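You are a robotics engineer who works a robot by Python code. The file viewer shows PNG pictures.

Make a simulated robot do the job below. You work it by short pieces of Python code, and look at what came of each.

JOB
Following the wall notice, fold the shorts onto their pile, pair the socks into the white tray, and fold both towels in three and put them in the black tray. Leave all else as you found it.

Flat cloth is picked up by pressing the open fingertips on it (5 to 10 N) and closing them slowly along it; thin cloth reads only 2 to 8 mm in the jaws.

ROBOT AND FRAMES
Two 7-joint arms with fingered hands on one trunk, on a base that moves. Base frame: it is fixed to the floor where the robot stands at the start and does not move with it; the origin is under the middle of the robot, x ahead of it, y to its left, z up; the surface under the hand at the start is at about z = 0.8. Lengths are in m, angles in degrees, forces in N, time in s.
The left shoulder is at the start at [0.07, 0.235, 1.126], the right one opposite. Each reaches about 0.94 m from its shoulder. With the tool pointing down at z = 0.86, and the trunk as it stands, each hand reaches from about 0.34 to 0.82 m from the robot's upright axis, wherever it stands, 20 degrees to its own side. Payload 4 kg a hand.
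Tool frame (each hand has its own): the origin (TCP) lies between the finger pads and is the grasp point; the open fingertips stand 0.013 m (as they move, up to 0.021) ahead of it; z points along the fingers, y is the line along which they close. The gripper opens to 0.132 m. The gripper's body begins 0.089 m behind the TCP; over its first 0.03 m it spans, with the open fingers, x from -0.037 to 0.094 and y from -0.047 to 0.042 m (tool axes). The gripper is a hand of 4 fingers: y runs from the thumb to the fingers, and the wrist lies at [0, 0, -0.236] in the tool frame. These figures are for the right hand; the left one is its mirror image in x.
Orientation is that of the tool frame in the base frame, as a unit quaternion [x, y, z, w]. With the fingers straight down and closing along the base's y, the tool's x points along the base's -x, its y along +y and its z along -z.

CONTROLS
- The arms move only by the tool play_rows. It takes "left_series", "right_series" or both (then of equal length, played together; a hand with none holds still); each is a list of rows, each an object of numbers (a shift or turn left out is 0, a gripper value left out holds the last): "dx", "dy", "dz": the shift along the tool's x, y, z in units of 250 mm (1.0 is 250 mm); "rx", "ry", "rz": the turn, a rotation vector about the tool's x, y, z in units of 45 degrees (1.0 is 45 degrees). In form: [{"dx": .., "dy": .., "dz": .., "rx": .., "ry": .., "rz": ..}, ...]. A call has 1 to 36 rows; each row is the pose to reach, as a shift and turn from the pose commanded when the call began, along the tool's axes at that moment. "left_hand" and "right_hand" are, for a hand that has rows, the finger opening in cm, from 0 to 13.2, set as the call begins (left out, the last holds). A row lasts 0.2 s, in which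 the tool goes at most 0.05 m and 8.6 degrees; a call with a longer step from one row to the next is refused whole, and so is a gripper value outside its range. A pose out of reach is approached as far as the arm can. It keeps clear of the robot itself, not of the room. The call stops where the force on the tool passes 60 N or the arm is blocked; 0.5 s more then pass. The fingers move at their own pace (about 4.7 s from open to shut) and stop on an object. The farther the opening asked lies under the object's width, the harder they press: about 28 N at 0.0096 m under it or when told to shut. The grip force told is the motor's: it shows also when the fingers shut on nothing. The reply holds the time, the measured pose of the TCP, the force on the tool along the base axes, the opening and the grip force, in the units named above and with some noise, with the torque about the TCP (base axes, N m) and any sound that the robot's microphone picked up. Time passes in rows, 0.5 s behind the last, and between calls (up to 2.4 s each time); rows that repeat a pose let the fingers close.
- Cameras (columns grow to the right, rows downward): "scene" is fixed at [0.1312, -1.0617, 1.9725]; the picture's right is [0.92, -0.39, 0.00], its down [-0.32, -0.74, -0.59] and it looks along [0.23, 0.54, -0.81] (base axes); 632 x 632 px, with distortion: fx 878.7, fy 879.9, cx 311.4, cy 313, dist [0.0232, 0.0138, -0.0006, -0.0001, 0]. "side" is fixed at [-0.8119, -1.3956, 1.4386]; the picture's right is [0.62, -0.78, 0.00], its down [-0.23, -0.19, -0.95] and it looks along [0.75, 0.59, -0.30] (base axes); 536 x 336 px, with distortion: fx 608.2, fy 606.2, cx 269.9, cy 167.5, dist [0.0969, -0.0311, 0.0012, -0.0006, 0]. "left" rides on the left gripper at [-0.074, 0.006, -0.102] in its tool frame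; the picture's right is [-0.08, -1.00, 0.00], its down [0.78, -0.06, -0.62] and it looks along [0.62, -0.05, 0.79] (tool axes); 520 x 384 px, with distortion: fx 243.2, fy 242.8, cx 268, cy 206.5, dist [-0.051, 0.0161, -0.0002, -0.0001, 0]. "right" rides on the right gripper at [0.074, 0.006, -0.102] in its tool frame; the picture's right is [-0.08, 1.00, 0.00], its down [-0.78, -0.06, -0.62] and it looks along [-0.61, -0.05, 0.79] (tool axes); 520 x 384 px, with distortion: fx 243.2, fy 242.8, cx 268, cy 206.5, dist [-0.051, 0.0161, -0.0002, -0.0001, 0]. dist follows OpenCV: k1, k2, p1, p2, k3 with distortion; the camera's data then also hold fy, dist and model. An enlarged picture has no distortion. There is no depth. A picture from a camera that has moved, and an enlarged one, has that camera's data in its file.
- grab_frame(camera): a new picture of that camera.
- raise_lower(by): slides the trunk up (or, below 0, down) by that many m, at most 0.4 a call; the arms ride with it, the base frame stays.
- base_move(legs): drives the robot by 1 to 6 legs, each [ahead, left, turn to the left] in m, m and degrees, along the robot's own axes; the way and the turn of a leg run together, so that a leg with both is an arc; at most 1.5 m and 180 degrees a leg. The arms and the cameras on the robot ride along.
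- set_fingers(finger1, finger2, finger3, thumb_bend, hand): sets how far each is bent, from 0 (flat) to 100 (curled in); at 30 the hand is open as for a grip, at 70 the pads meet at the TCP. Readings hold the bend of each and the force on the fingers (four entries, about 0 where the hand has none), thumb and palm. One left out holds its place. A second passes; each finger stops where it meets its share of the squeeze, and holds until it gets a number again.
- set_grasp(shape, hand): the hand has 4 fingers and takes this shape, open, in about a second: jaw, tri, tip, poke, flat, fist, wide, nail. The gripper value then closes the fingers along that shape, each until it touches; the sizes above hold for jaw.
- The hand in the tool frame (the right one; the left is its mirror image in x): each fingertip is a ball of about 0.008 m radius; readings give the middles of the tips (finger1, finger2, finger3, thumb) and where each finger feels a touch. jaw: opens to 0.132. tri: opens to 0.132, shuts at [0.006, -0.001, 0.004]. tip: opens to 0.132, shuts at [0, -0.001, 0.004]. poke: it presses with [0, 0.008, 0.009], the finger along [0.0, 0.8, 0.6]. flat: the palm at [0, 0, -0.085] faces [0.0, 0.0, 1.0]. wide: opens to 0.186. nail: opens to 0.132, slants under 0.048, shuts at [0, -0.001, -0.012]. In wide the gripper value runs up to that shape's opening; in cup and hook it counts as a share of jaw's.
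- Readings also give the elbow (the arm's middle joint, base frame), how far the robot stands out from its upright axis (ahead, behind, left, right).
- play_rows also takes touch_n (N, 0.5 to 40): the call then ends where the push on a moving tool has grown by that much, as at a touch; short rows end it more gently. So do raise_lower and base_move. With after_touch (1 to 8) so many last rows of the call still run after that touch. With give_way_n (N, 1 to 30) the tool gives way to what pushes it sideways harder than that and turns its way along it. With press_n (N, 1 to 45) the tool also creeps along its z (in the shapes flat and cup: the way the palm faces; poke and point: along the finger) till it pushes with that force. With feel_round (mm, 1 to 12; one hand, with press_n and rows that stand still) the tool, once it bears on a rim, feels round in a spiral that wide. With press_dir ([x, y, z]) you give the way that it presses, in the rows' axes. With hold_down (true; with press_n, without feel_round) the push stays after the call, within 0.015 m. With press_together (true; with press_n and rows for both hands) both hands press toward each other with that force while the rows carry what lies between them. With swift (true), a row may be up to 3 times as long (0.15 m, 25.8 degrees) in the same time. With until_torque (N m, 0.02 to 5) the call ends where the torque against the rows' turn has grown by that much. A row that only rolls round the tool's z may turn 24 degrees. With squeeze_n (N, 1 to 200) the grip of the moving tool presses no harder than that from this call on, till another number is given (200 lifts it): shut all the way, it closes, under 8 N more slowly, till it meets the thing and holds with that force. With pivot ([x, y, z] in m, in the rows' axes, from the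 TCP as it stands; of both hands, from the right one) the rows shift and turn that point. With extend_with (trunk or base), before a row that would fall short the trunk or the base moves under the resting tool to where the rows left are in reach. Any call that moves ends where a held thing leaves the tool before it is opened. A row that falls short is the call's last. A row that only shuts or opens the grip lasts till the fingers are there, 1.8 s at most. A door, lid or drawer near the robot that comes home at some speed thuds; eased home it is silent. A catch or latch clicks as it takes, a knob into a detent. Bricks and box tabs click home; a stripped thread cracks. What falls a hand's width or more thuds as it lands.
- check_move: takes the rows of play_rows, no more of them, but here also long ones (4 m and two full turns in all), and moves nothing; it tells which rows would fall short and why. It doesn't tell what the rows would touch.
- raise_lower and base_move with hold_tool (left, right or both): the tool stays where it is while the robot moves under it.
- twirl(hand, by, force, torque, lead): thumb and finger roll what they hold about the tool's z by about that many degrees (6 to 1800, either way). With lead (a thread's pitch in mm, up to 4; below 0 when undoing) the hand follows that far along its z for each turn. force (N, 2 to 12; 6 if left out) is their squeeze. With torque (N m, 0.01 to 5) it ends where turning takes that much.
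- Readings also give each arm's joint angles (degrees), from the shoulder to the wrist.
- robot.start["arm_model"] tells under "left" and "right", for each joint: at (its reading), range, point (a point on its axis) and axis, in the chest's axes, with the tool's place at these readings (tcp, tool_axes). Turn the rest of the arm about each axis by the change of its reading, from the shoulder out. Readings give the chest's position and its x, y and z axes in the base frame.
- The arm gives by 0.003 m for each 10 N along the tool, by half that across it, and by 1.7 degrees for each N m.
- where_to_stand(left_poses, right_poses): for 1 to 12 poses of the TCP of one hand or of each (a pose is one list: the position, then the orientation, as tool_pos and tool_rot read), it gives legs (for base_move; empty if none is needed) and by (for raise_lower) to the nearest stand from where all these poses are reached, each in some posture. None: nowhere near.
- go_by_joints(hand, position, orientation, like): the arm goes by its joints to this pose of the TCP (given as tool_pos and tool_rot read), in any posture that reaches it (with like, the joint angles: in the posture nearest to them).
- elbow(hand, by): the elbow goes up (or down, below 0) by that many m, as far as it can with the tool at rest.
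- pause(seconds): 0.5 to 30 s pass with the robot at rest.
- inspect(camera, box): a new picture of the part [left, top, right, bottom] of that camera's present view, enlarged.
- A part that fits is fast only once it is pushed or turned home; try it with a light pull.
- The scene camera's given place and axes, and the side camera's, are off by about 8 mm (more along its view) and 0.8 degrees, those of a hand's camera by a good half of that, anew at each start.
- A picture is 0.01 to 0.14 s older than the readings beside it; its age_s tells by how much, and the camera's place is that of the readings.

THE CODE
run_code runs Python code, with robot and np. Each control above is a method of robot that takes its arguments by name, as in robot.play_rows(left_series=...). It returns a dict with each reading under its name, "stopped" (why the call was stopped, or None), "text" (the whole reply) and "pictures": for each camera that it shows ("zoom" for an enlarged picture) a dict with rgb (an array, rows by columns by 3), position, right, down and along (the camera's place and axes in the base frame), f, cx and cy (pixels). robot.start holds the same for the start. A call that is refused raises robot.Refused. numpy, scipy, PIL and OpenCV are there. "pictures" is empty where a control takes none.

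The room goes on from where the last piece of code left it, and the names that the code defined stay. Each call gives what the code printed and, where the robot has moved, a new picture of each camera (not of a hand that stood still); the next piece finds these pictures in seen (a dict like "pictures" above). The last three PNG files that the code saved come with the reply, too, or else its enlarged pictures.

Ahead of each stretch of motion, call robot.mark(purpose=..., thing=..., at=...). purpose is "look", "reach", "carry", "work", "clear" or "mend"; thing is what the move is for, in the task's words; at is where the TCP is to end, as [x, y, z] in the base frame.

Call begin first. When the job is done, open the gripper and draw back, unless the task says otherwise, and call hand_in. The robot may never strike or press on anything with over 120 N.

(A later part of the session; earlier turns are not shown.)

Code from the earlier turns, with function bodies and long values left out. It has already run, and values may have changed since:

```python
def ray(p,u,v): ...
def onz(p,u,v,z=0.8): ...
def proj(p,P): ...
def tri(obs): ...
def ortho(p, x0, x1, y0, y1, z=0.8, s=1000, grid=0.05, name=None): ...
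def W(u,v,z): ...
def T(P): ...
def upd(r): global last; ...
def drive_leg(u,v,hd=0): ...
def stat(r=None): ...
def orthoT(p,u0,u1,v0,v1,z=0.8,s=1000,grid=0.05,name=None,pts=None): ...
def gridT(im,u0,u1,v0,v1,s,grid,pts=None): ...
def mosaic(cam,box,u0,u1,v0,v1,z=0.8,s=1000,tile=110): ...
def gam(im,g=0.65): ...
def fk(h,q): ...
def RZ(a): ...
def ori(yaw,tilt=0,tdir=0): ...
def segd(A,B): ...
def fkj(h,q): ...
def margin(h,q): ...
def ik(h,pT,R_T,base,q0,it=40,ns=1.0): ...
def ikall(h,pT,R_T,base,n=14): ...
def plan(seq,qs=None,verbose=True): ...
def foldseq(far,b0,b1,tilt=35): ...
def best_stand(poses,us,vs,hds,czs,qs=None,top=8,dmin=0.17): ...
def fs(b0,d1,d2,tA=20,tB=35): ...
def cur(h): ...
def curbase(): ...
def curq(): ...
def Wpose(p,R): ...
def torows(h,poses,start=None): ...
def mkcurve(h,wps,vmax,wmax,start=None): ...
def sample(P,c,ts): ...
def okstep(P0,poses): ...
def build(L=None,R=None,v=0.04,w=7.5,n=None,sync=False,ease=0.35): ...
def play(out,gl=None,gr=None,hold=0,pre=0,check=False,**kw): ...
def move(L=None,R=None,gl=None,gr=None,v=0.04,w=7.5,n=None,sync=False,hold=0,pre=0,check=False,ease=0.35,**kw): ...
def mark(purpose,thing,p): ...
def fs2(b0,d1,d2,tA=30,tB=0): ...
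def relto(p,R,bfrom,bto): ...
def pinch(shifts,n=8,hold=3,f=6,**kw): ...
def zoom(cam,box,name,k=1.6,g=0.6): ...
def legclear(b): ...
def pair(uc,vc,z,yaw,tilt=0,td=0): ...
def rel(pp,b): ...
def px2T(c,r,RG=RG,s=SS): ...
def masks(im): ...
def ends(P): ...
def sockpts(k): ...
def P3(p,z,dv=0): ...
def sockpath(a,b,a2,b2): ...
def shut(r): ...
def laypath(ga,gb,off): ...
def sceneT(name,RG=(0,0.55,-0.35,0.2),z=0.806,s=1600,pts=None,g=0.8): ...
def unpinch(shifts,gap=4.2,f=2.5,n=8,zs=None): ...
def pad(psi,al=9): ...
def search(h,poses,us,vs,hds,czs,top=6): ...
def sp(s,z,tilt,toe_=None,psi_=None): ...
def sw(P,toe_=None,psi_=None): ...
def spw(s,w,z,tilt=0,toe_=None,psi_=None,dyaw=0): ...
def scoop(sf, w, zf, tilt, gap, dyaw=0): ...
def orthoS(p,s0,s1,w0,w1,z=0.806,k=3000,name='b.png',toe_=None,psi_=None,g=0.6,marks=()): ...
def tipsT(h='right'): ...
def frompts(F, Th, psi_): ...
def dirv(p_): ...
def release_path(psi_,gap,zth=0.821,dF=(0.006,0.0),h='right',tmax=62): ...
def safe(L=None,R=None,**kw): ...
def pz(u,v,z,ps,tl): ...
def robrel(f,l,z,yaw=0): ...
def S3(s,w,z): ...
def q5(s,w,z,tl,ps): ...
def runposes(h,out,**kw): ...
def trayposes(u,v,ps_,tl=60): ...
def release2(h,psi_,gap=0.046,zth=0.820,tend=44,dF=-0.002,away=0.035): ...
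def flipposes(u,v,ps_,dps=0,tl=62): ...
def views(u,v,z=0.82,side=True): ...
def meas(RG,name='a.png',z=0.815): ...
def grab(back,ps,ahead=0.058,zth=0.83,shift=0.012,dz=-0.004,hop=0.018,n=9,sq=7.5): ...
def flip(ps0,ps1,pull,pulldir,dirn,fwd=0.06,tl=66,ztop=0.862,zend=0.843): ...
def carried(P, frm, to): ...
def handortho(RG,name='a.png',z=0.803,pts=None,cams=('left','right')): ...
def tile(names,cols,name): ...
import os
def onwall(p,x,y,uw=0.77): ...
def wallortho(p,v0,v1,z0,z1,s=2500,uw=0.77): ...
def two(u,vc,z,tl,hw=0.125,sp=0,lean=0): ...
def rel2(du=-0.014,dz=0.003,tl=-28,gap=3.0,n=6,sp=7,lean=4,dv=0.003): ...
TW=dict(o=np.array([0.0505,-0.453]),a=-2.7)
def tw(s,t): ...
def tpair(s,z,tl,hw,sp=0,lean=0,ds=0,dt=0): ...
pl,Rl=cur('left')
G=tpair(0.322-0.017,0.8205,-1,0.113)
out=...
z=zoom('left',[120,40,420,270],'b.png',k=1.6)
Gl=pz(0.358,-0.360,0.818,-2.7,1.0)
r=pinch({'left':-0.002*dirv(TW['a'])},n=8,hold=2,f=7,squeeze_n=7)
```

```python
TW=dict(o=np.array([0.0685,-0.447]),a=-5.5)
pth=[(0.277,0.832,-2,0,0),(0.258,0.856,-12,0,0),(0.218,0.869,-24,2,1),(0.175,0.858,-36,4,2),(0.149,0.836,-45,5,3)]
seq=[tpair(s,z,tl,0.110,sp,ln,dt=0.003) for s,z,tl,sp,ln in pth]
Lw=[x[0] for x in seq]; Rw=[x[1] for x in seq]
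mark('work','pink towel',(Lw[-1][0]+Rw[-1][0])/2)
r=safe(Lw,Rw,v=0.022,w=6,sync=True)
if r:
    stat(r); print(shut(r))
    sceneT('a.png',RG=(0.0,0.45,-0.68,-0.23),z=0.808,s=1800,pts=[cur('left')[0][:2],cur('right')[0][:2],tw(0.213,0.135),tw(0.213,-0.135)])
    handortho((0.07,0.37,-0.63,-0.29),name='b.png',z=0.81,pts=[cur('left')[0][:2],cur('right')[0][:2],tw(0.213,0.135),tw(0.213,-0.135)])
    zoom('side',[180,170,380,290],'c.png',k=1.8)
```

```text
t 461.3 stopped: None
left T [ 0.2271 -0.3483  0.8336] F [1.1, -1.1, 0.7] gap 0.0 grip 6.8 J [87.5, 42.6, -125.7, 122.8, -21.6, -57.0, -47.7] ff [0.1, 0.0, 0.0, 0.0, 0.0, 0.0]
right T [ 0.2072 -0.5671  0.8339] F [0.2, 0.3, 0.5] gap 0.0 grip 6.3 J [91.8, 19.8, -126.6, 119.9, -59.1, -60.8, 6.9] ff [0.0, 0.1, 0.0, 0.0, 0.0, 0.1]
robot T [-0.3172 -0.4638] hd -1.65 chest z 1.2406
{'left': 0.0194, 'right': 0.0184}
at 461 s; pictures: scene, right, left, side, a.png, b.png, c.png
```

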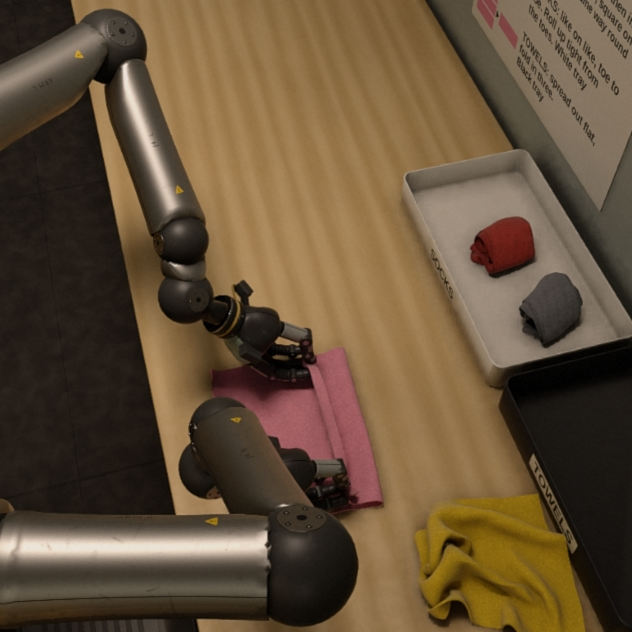

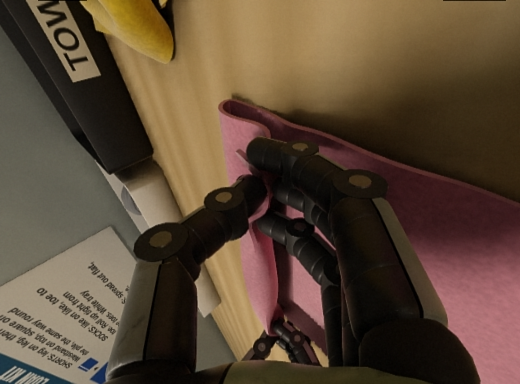

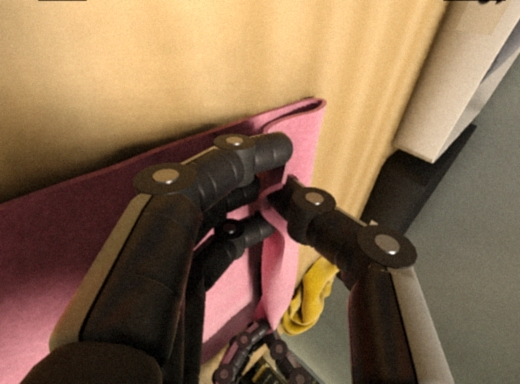

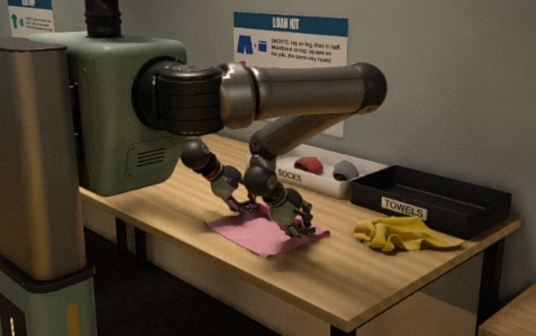

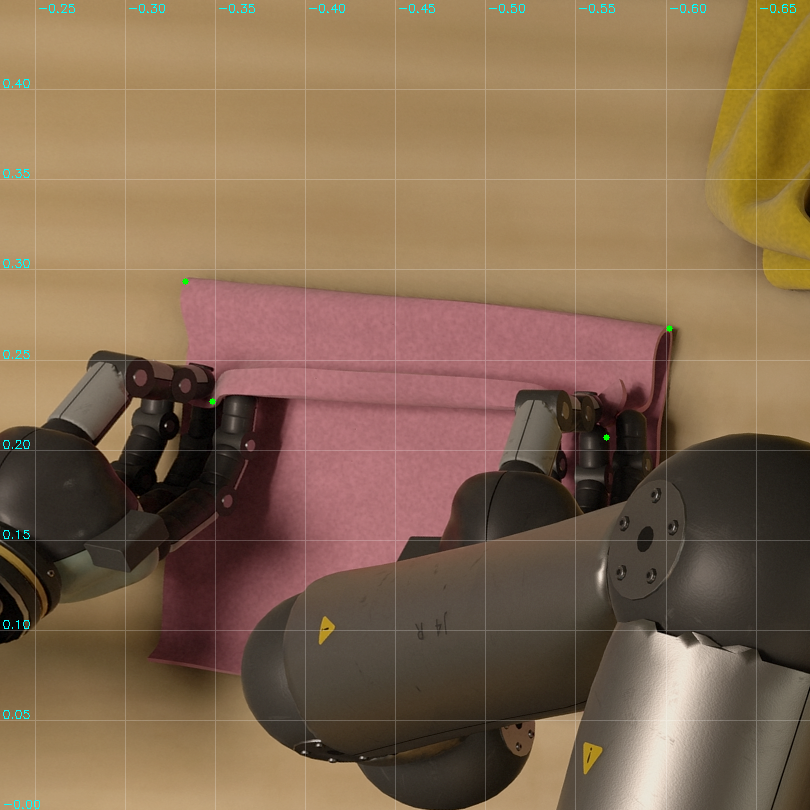

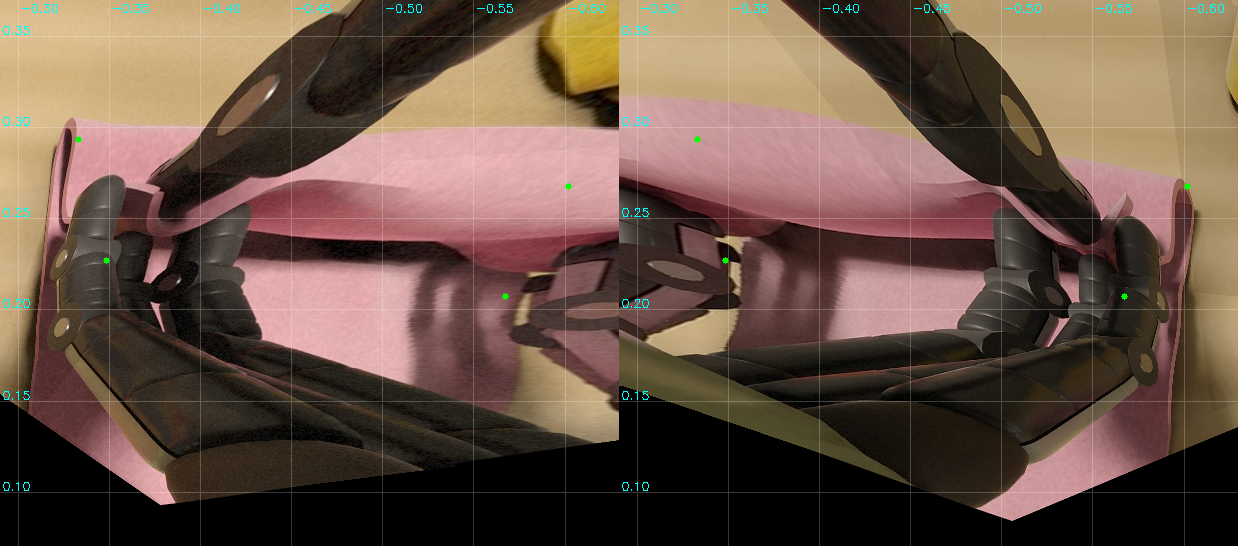

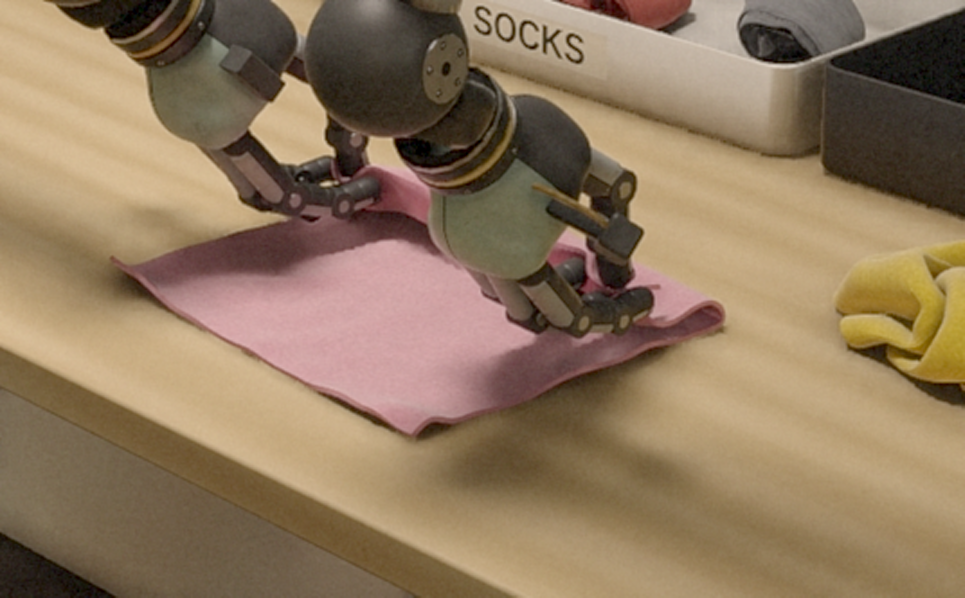

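```python
def go2(pth,hw,dt=0,ds=0,**kw):
    seq=[tpair(s,z,tl,hw,sp,ln,ds=ds,dt=dt) for s,z,tl,sp,ln in pth]
    return safe([x[0] for x in seq],[x[1] for x in seq],sync=True,**kw)
mark('clear','pink towel',np.r_[tw(0.11,0),0.835])
r=go2([(0.140,0.834,-34,4,2),(0.128,0.832,-22,3,1),(0.112,0.832,-14,2,0)],0.111,dt=0.003,v=0.008,w=5,gl=3.0,gr=3.0)
if r:
    stat(r); print(tipsT('left'),tipsT('right'))
    sceneT('a.png',RG=(0.0,0.45,-0.68,-0.23),z=0.808,s=1800,pts=[tw(0.114,0.135),tw(0.114,-0.135),tw(0.213,0.135),tw(0.213,-0.135)])
    zoom('left',[120,40,460,320],'p1.png',k=1.2); zoom('right',[80,40,420,320],'p2.png',k=1.2); tile(['p1.png','p2.png'],2,'b.png'); os.remove('p1.png'); os.remove('p2.png')
    zoom('side',[180,170,380,290],'c.png',k=1.8)
```

```text
t 463.8 stopped: None
left T [ 0.1903 -0.3445  0.8322] F [0.2, -0.5, 0.5] gap 0.0294 grip 0.1 J [92.4, 33.0, -112.6, 113.4, -65.1, -20.2, -18.1] ff [0.0, 0.1, 0.1, 0.0, 0.1, 0.0]
right T [ 0.1699 -0.5662  0.8321] F [0.2, 0.1, 0.4] gap 0.0292 grip 0.0 J [96.0, 22.0, -116.9, 112.7, -65.4, -18.4, 0.5] ff [0.0, 0.0, 0.0, 0.0, 0.0, 0.0]
robot T [-0.3172 -0.4638] hd -1.65 chest z 1.2406
(array([ 0.17059595, -0.34057875,  0.82187489]), array([ 0.2146994 , -0.34806435,  0.83438454])) (array([ 0.1483296 , -0.56463754,  0.82231897]), array([ 0.19392661, -0.56775316,  0.83453517]))
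at 464 s; pictures: scene, right, left, side, a.png, b.png, c.png
```

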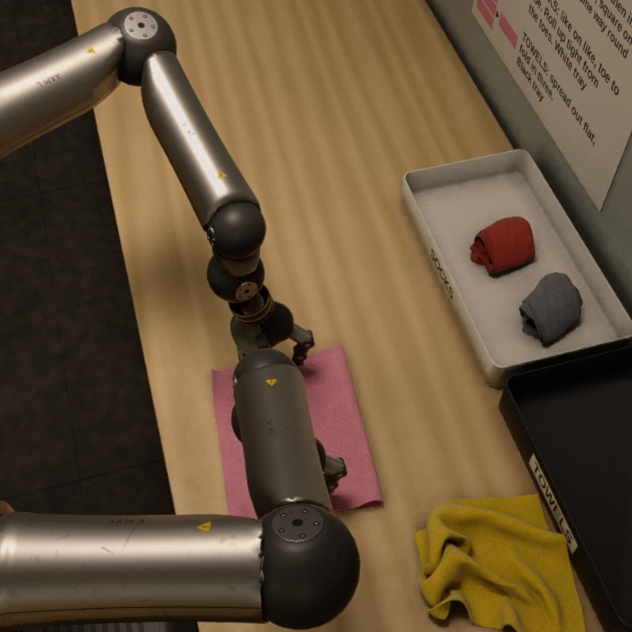

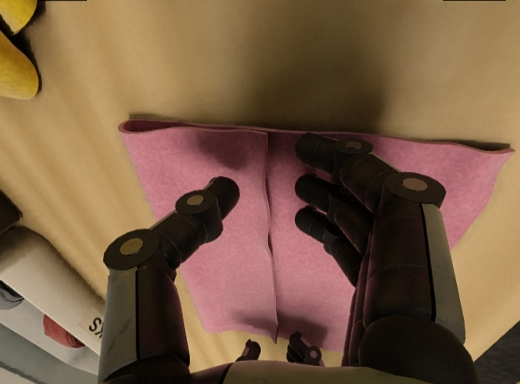

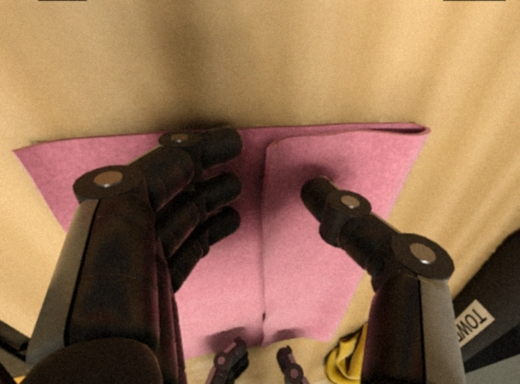

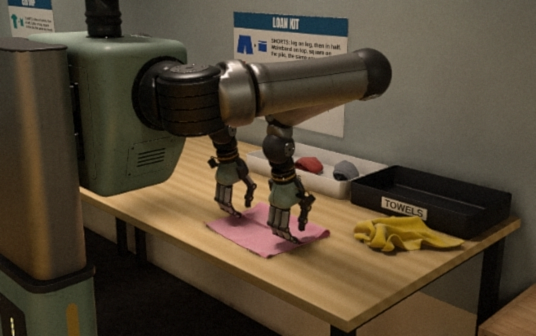

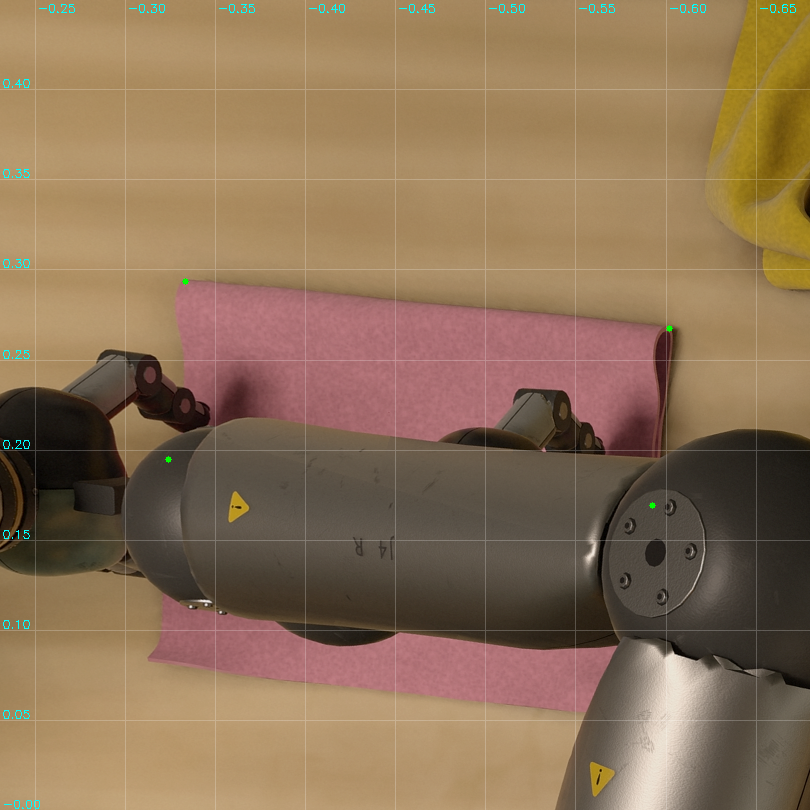

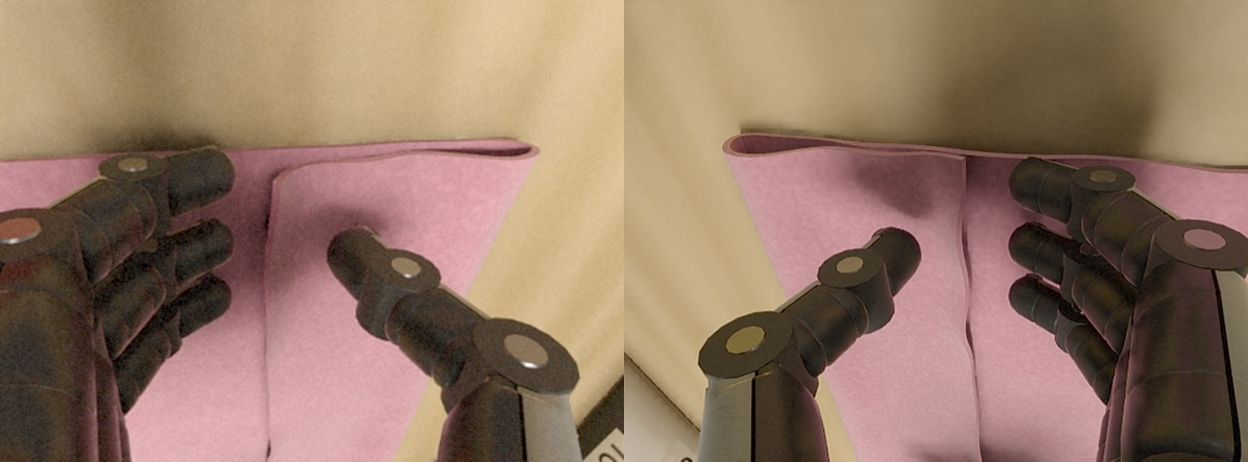

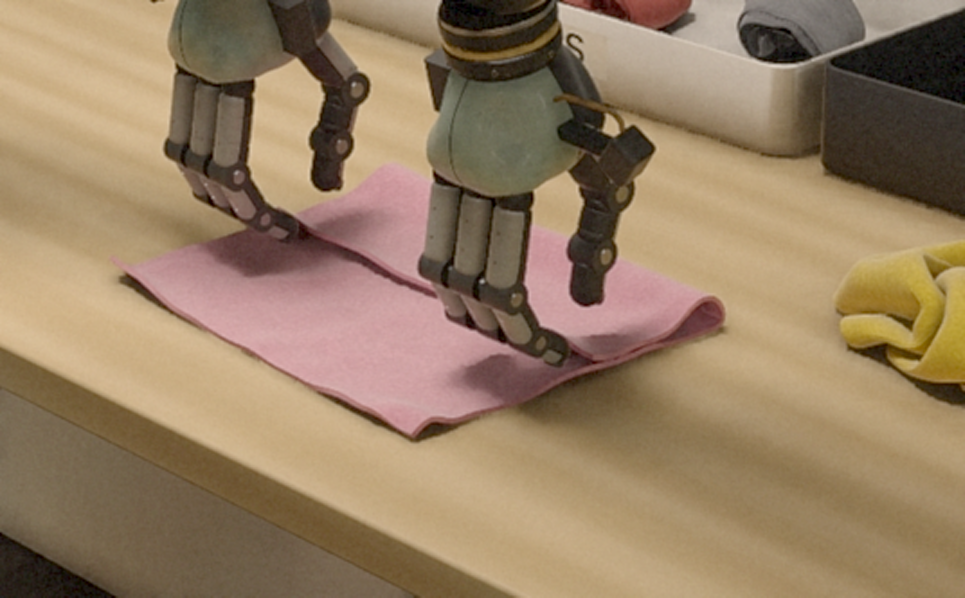

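```python
handortho((0.04,0.34,-0.63,-0.29),name='b.png',z=0.807,pts=[tw(0.114,0.135),tw(0.114,-0.135),tw(0.213,0.135),tw(0.213,-0.135)])
mark('reach','pink towel',np.r_[tw(0.198,0),0.819])
r=go2([(0.125,0.848,-10,1,0),(0.185,0.852,2,0,0),(0.200,0.838,4,0,0),(0.199,0.8225,4,0,0)],0.108,dt=0.0,v=0.025,gl=3.8,gr=3.8)
r=play({h:[cur(h)]*3 for h in('left','right')},press_n=5)
stat(r)
zoom('left',[120,40,420,270],'p1.png',k=1.0); zoom('right',[120,40,420,270],'p2.png',k=1.0)
sh=-0.010*dirv(TW['a'])
r=pinch({'left':sh,'right':sh},n=7,hold=2,f=4.5,squeeze_n=7)
stat(r); print(shut(r))
zoom('left',[120,40,420,270],'q1.png',k=1.0); zoom('right',[120,40,420,270],'q2.png',k=1.0)
tile(['p1.png','p2.png','q1.png','q2.png'],2,'a.png')
for n in ['p1.png','p2.png','q1.png','q2.png']: os.remove(n)
zoom('side',[180,170,380,290],'c.png',k=1.8)
```

```text
t 466.2 stopped: None
left T [ 0.2773 -0.359   0.8169] F [0.2, 0.0, 0.4] gap 0.0372 grip 0.0 J [90.4, 16.2, -112.2, 71.0, -71.3, 10.2, -38.3] ff [0.0, 0.0, 0.0, 0.0, 0.0, 0.0]
right T [ 0.2557 -0.5731  0.8168] F [0.1, 0.0, 1.3] gap 0.0368 grip 0.1 J [93.7, 13.8, -117.7, 75.8, -66.0, 13.3, -22.8] ff [0.1, 0.0, 0.0, 0.0, 0.0, 0.0]
robot T [-0.3172 -0.4638] hd -1.65 chest z 1.2378
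t 468.5 stopped: None
left T [ 0.2664 -0.3584  0.8168] F [-0.9, -0.5, 4.0] gap 0.0 grip 6.6 J [90.3, 17.6, -111.7, 74.0, -71.3, 9.1, -36.8] ff [0.0, 0.1, 0.0, 0.1, 0.0, 0.0]
right T [ 0.245  -0.5721  0.8182] F [-1.3, 0.5, 6.0] gap 0.0 grip 7.5 J [93.7, 14.8, -117.1, 78.4, -66.1, 12.3, -21.5] ff [0.1, 0.0, 0.1, 0.1, 0.0, 0.0]
robot T [-0.3172 -0.4638] hd -1.65 chest z 1.238
{'left': 0.0216, 'right': 0.0217}
at 469 s; pictures: scene, right, left, side, b.png, a.png, c.png
```

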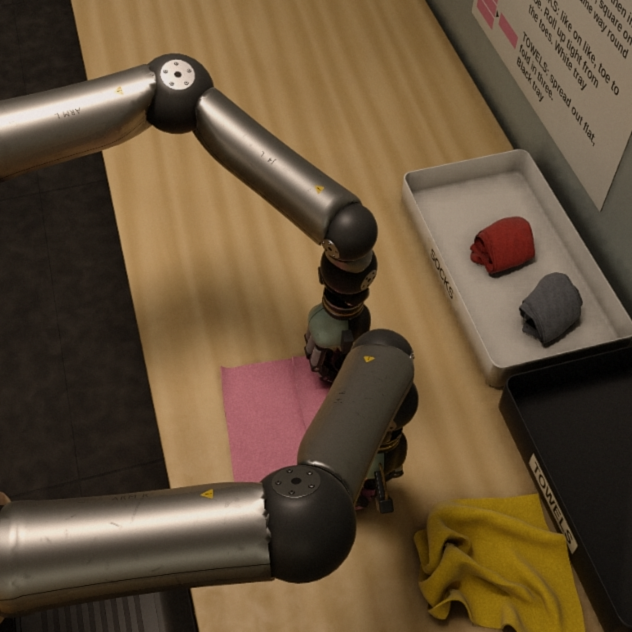

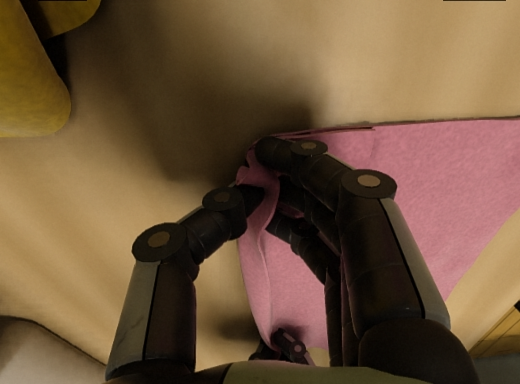

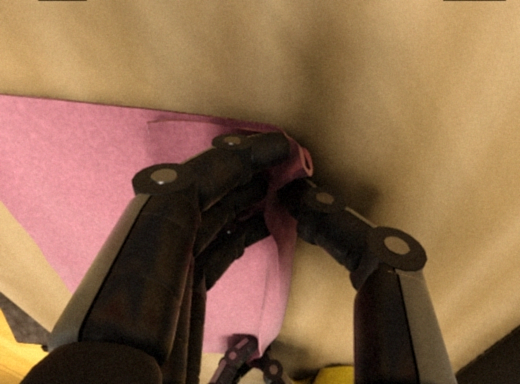

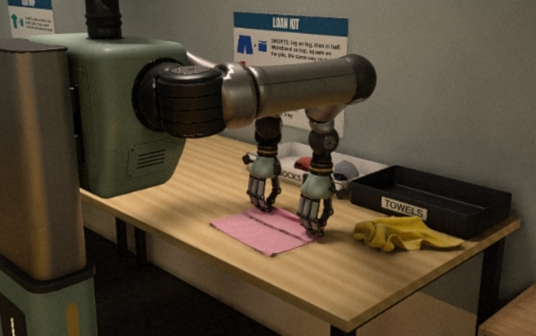

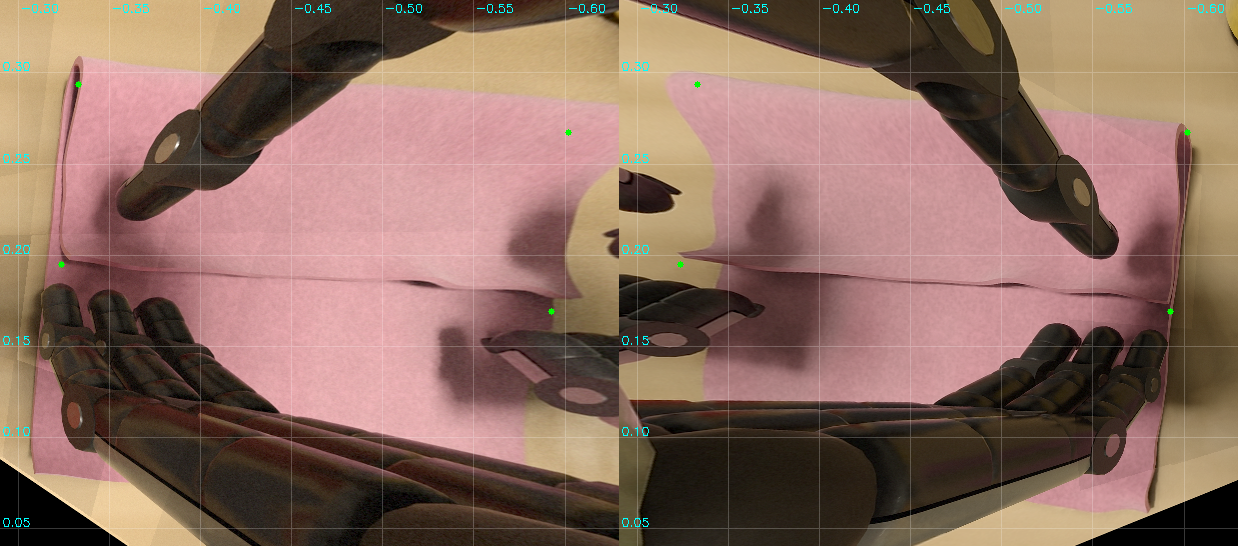

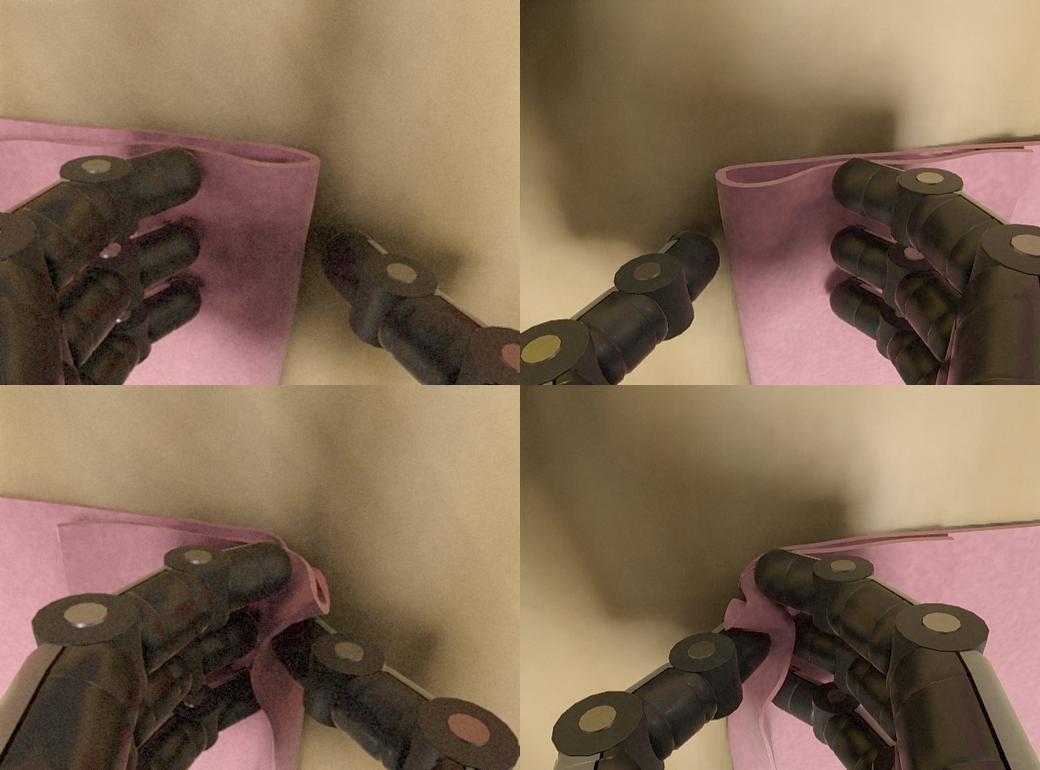

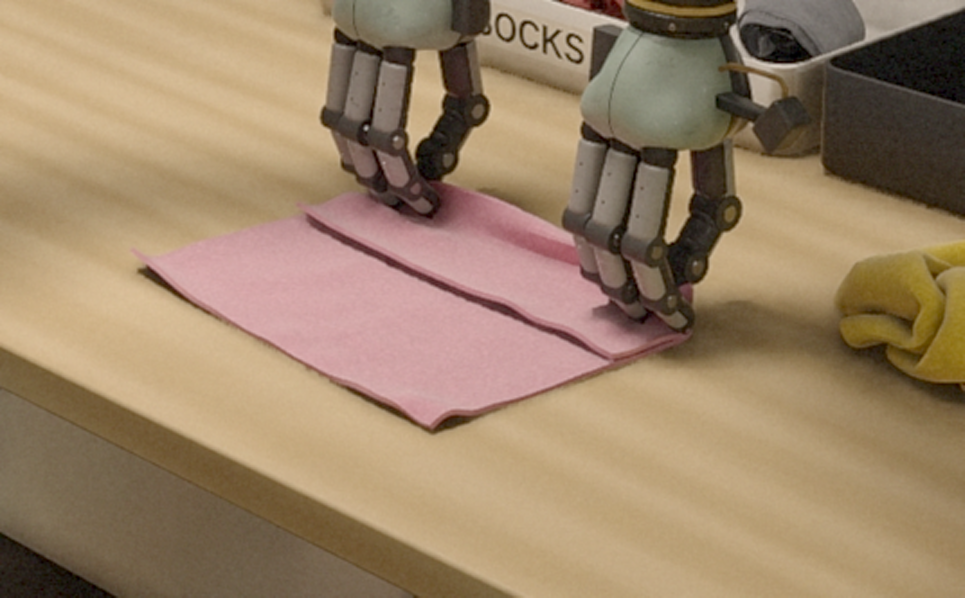

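```python
sceneT('a.png',RG=(0.0,0.35,-0.65,-0.27),z=0.804,s=2200,pts=[tw(0,0.135),tw(0,-0.135),tw(0.114,0.135),tw(0.114,-0.135)])
handortho((0.04,0.34,-0.63,-0.29),name='b.png',z=0.804,pts=[tw(0,0.135),tw(0,-0.135),tw(0.114,0.135),tw(0.114,-0.135)])
```

```text
at 469 s; pictures: a.png, b.png
```

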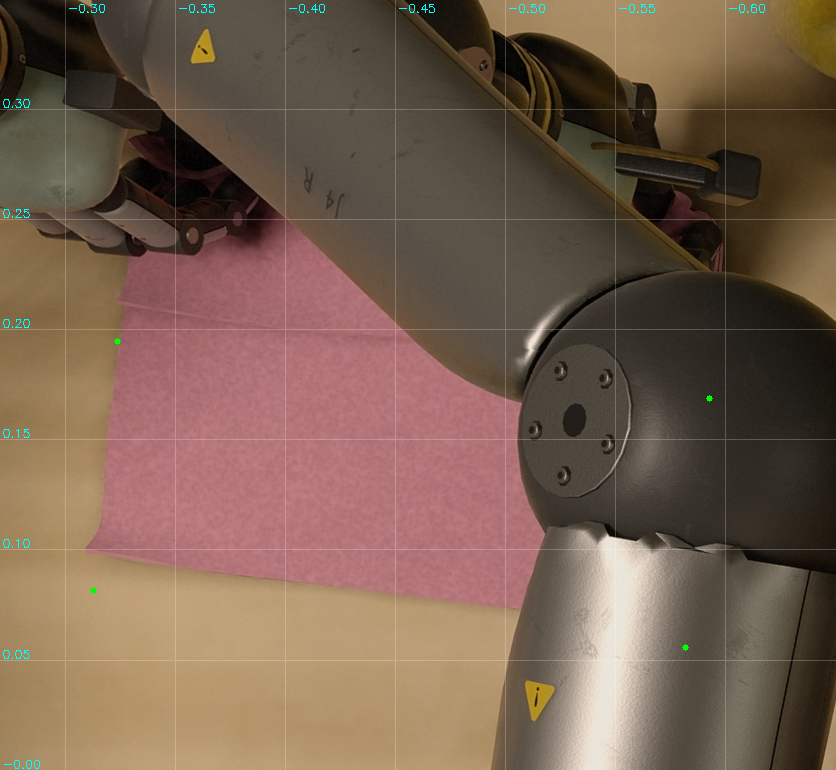

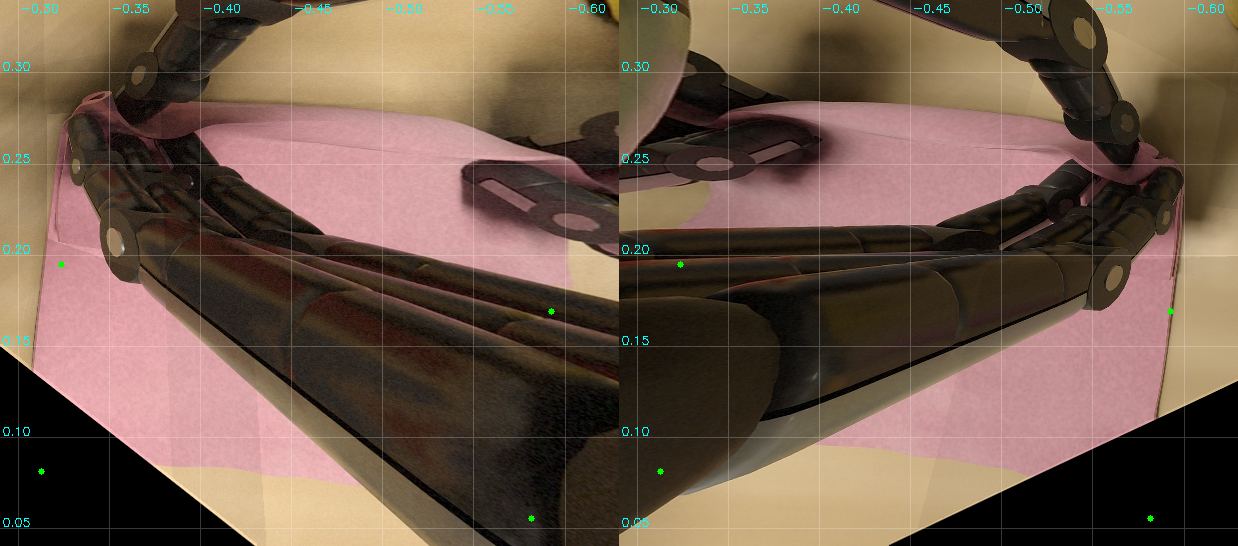

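```python
TW=dict(o=np.array([0.0805,-0.449]),a=-6.0)
mark('work','pink towel',np.r_[tw(0.03,0),0.839])
r=go2([(0.174,0.833,-2,0,0),(0.152,0.861,-12,1,0),(0.108,0.875,-23,3,2),(0.060,0.863,-33,6,3),(0.031,0.839,-40,7,4)],0.1075,dt=0.002,v=0.02,w=6)
if r:
    stat(r); print(shut(r))
    pts=[tw(0,0.135),tw(0,-0.135),tw(0.1,0.135),tw(0.1,-0.135)]
    sceneT('a.png',RG=(0.0,0.35,-0.65,-0.27),z=0.81,s=2200,pts=pts)
    zoom('left',[120,20,460,300],'p1.png',k=1.2); zoom('right',[80,20,420,300],'p2.png',k=1.2); tile(['p1.png','p2.png'],2,'b.png'); os.remove('p1.png'); os.remove('p2.png')
    zoom('side',[190,185,330,275],'c.png',k=1.8)
```

```text
t 471.9 stopped: None
left T [ 0.1228 -0.3421  0.8376] F [1.0, -1.8, 0.5] gap 0.0 grip 7.4 J [82.2, 49.4, -122.9, 137.4, -28.3, -64.8, -46.8] ff [0.0, 0.0, 0.0, 0.0, 0.0, 0.0]
right T [ 0.1004 -0.5559  0.8374] F [0.4, 1.0, 0.5] gap 0.0 grip 6.7 J [97.6, -2.8, -136.2, 133.6, -80.8, -56.8, 55.6] ff [0.0, 0.0, 0.0, 0.1, 0.1, 0.1]
robot T [-0.3172 -0.4638] hd -1.65 chest z 1.2391
{'left': 0.0198, 'right': 0.02}
at 472 s; pictures: scene, right, left, side, a.png, b.png, c.png
```

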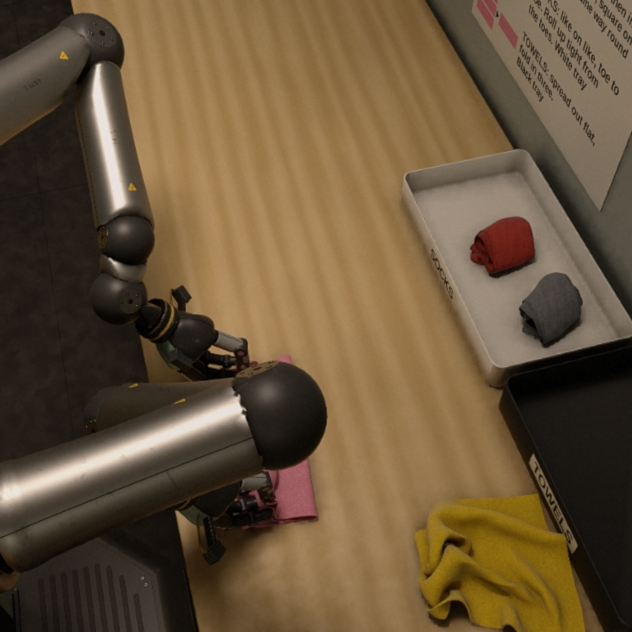

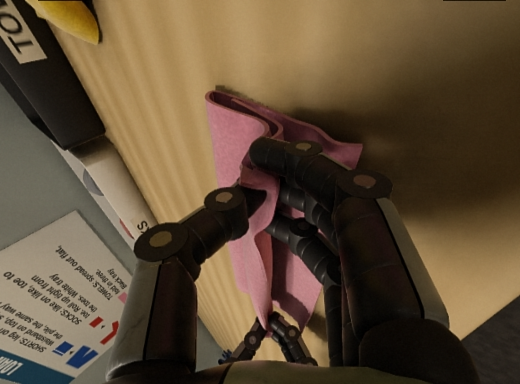

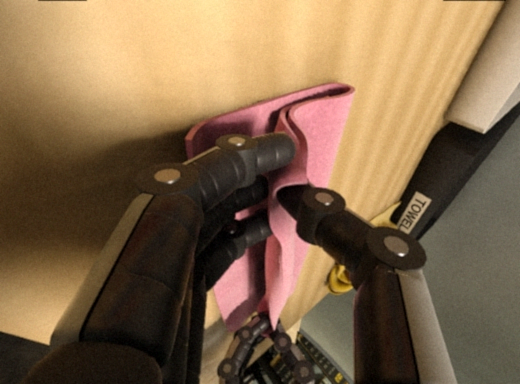

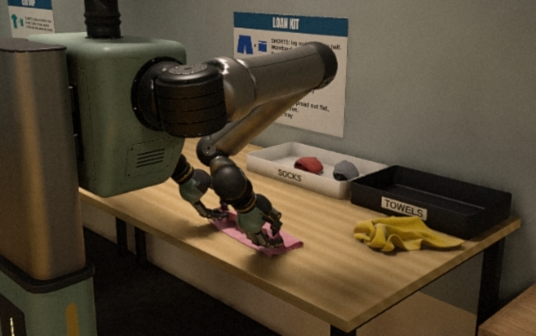

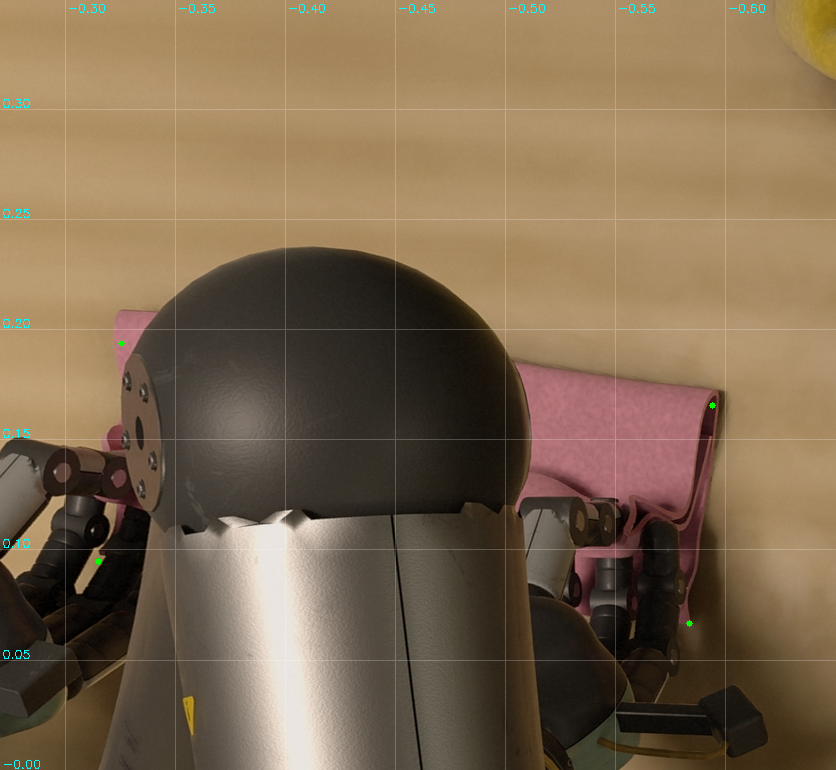

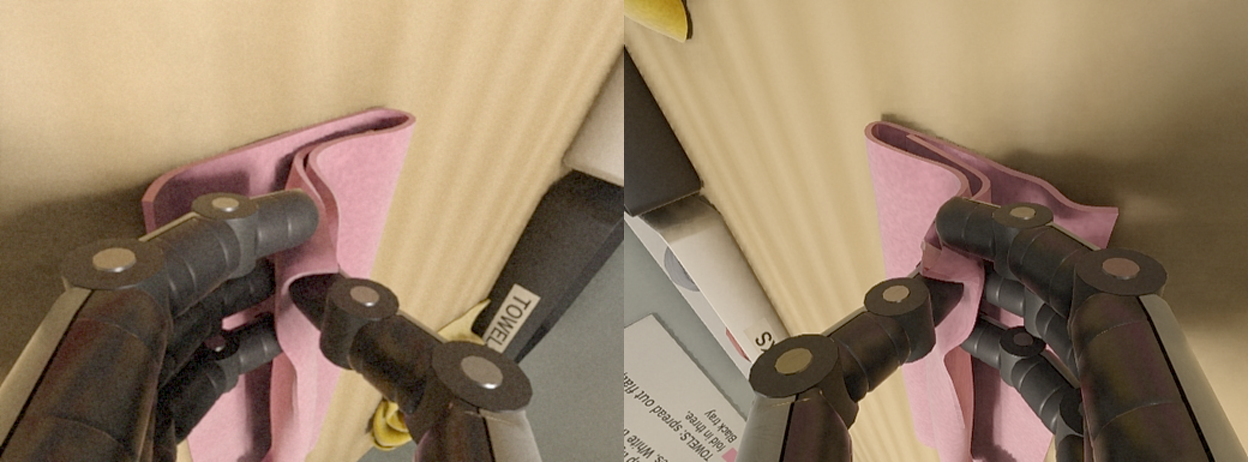

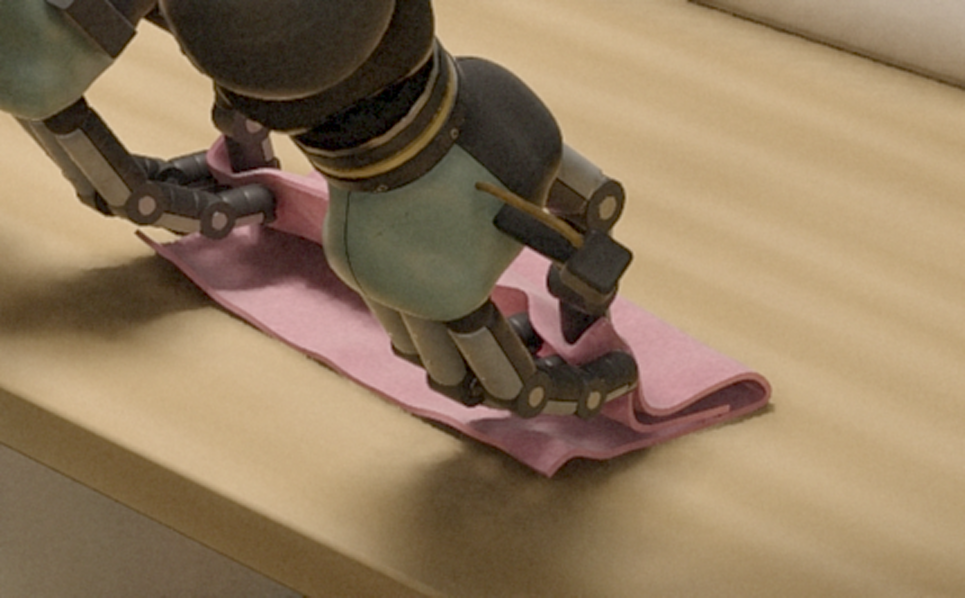

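```python
r=go2([(0.017,0.838,-38,7,4)],0.1075,dt=0.002,ds=-0.006,v=0.01,w=5)
if r:
    mark('clear','pink towel',np.r_[tw(-0.015,0),0.836])
    r=go2([(0.009,0.836,-30,6,3),(-0.002,0.835,-20,4,2),(-0.014,0.835,-12,2,1)],0.109,dt=0.002,ds=-0.005,v=0.007,w=5,gl=3.4,gr=3.4)
if r:
    stat(r); print(tipsT('left'),tipsT('right'))
    pts=[tw(0,0.135),tw(0,-0.135),tw(0.1,0.135),tw(0.1,-0.135)]
    sceneT('a.png',RG=(0.0,0.35,-0.65,-0.27),z=0.81,s=2200,pts=pts)
    zoom('left',[120,20,460,300],'p1.png',k=1.2); zoom('right',[80,20,420,300],'p2.png',k=1.2); tile(['p1.png','p2.png'],2,'b.png'); os.remove('p1.png'); os.remove('p2.png')
    zoom('side',[190,185,330,275],'c.png',k=1.8)
```

```text
t 475.1 stopped: None
left T [ 0.0732 -0.3373  0.836 ] F [0.4, -0.2, 0.4] gap 0.0336 grip 0.3 J [91.4, 35.2, -113.8, 133.2, -70.9, -26.6, -1.2] ff [0.0, 0.0, 0.0, 0.0, 0.1, 0.0]
right T [ 0.0614 -0.5559  0.8348] F [0.2, 0.0, 0.3] gap 0.0342 grip 0.1 J [102.5, 14.9, -125.0, 130.1, -61.3, -21.5, 21.9] ff [0.0, 0.0, 0.0, 0.1, 0.0, 0.0]
robot T [-0.3172 -0.4638] hd -1.65 chest z 1.2413
(array([ 0.04909087, -0.33454569,  0.82627346]), array([ 0.09981635, -0.34163725,  0.83784303])) (array([ 0.03827159, -0.55428245,  0.82449681]), array([ 0.08879129, -0.55711106,  0.8360959 ]))
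at 475 s; pictures: scene, right, left, side, a.png, b.png, c.png
```

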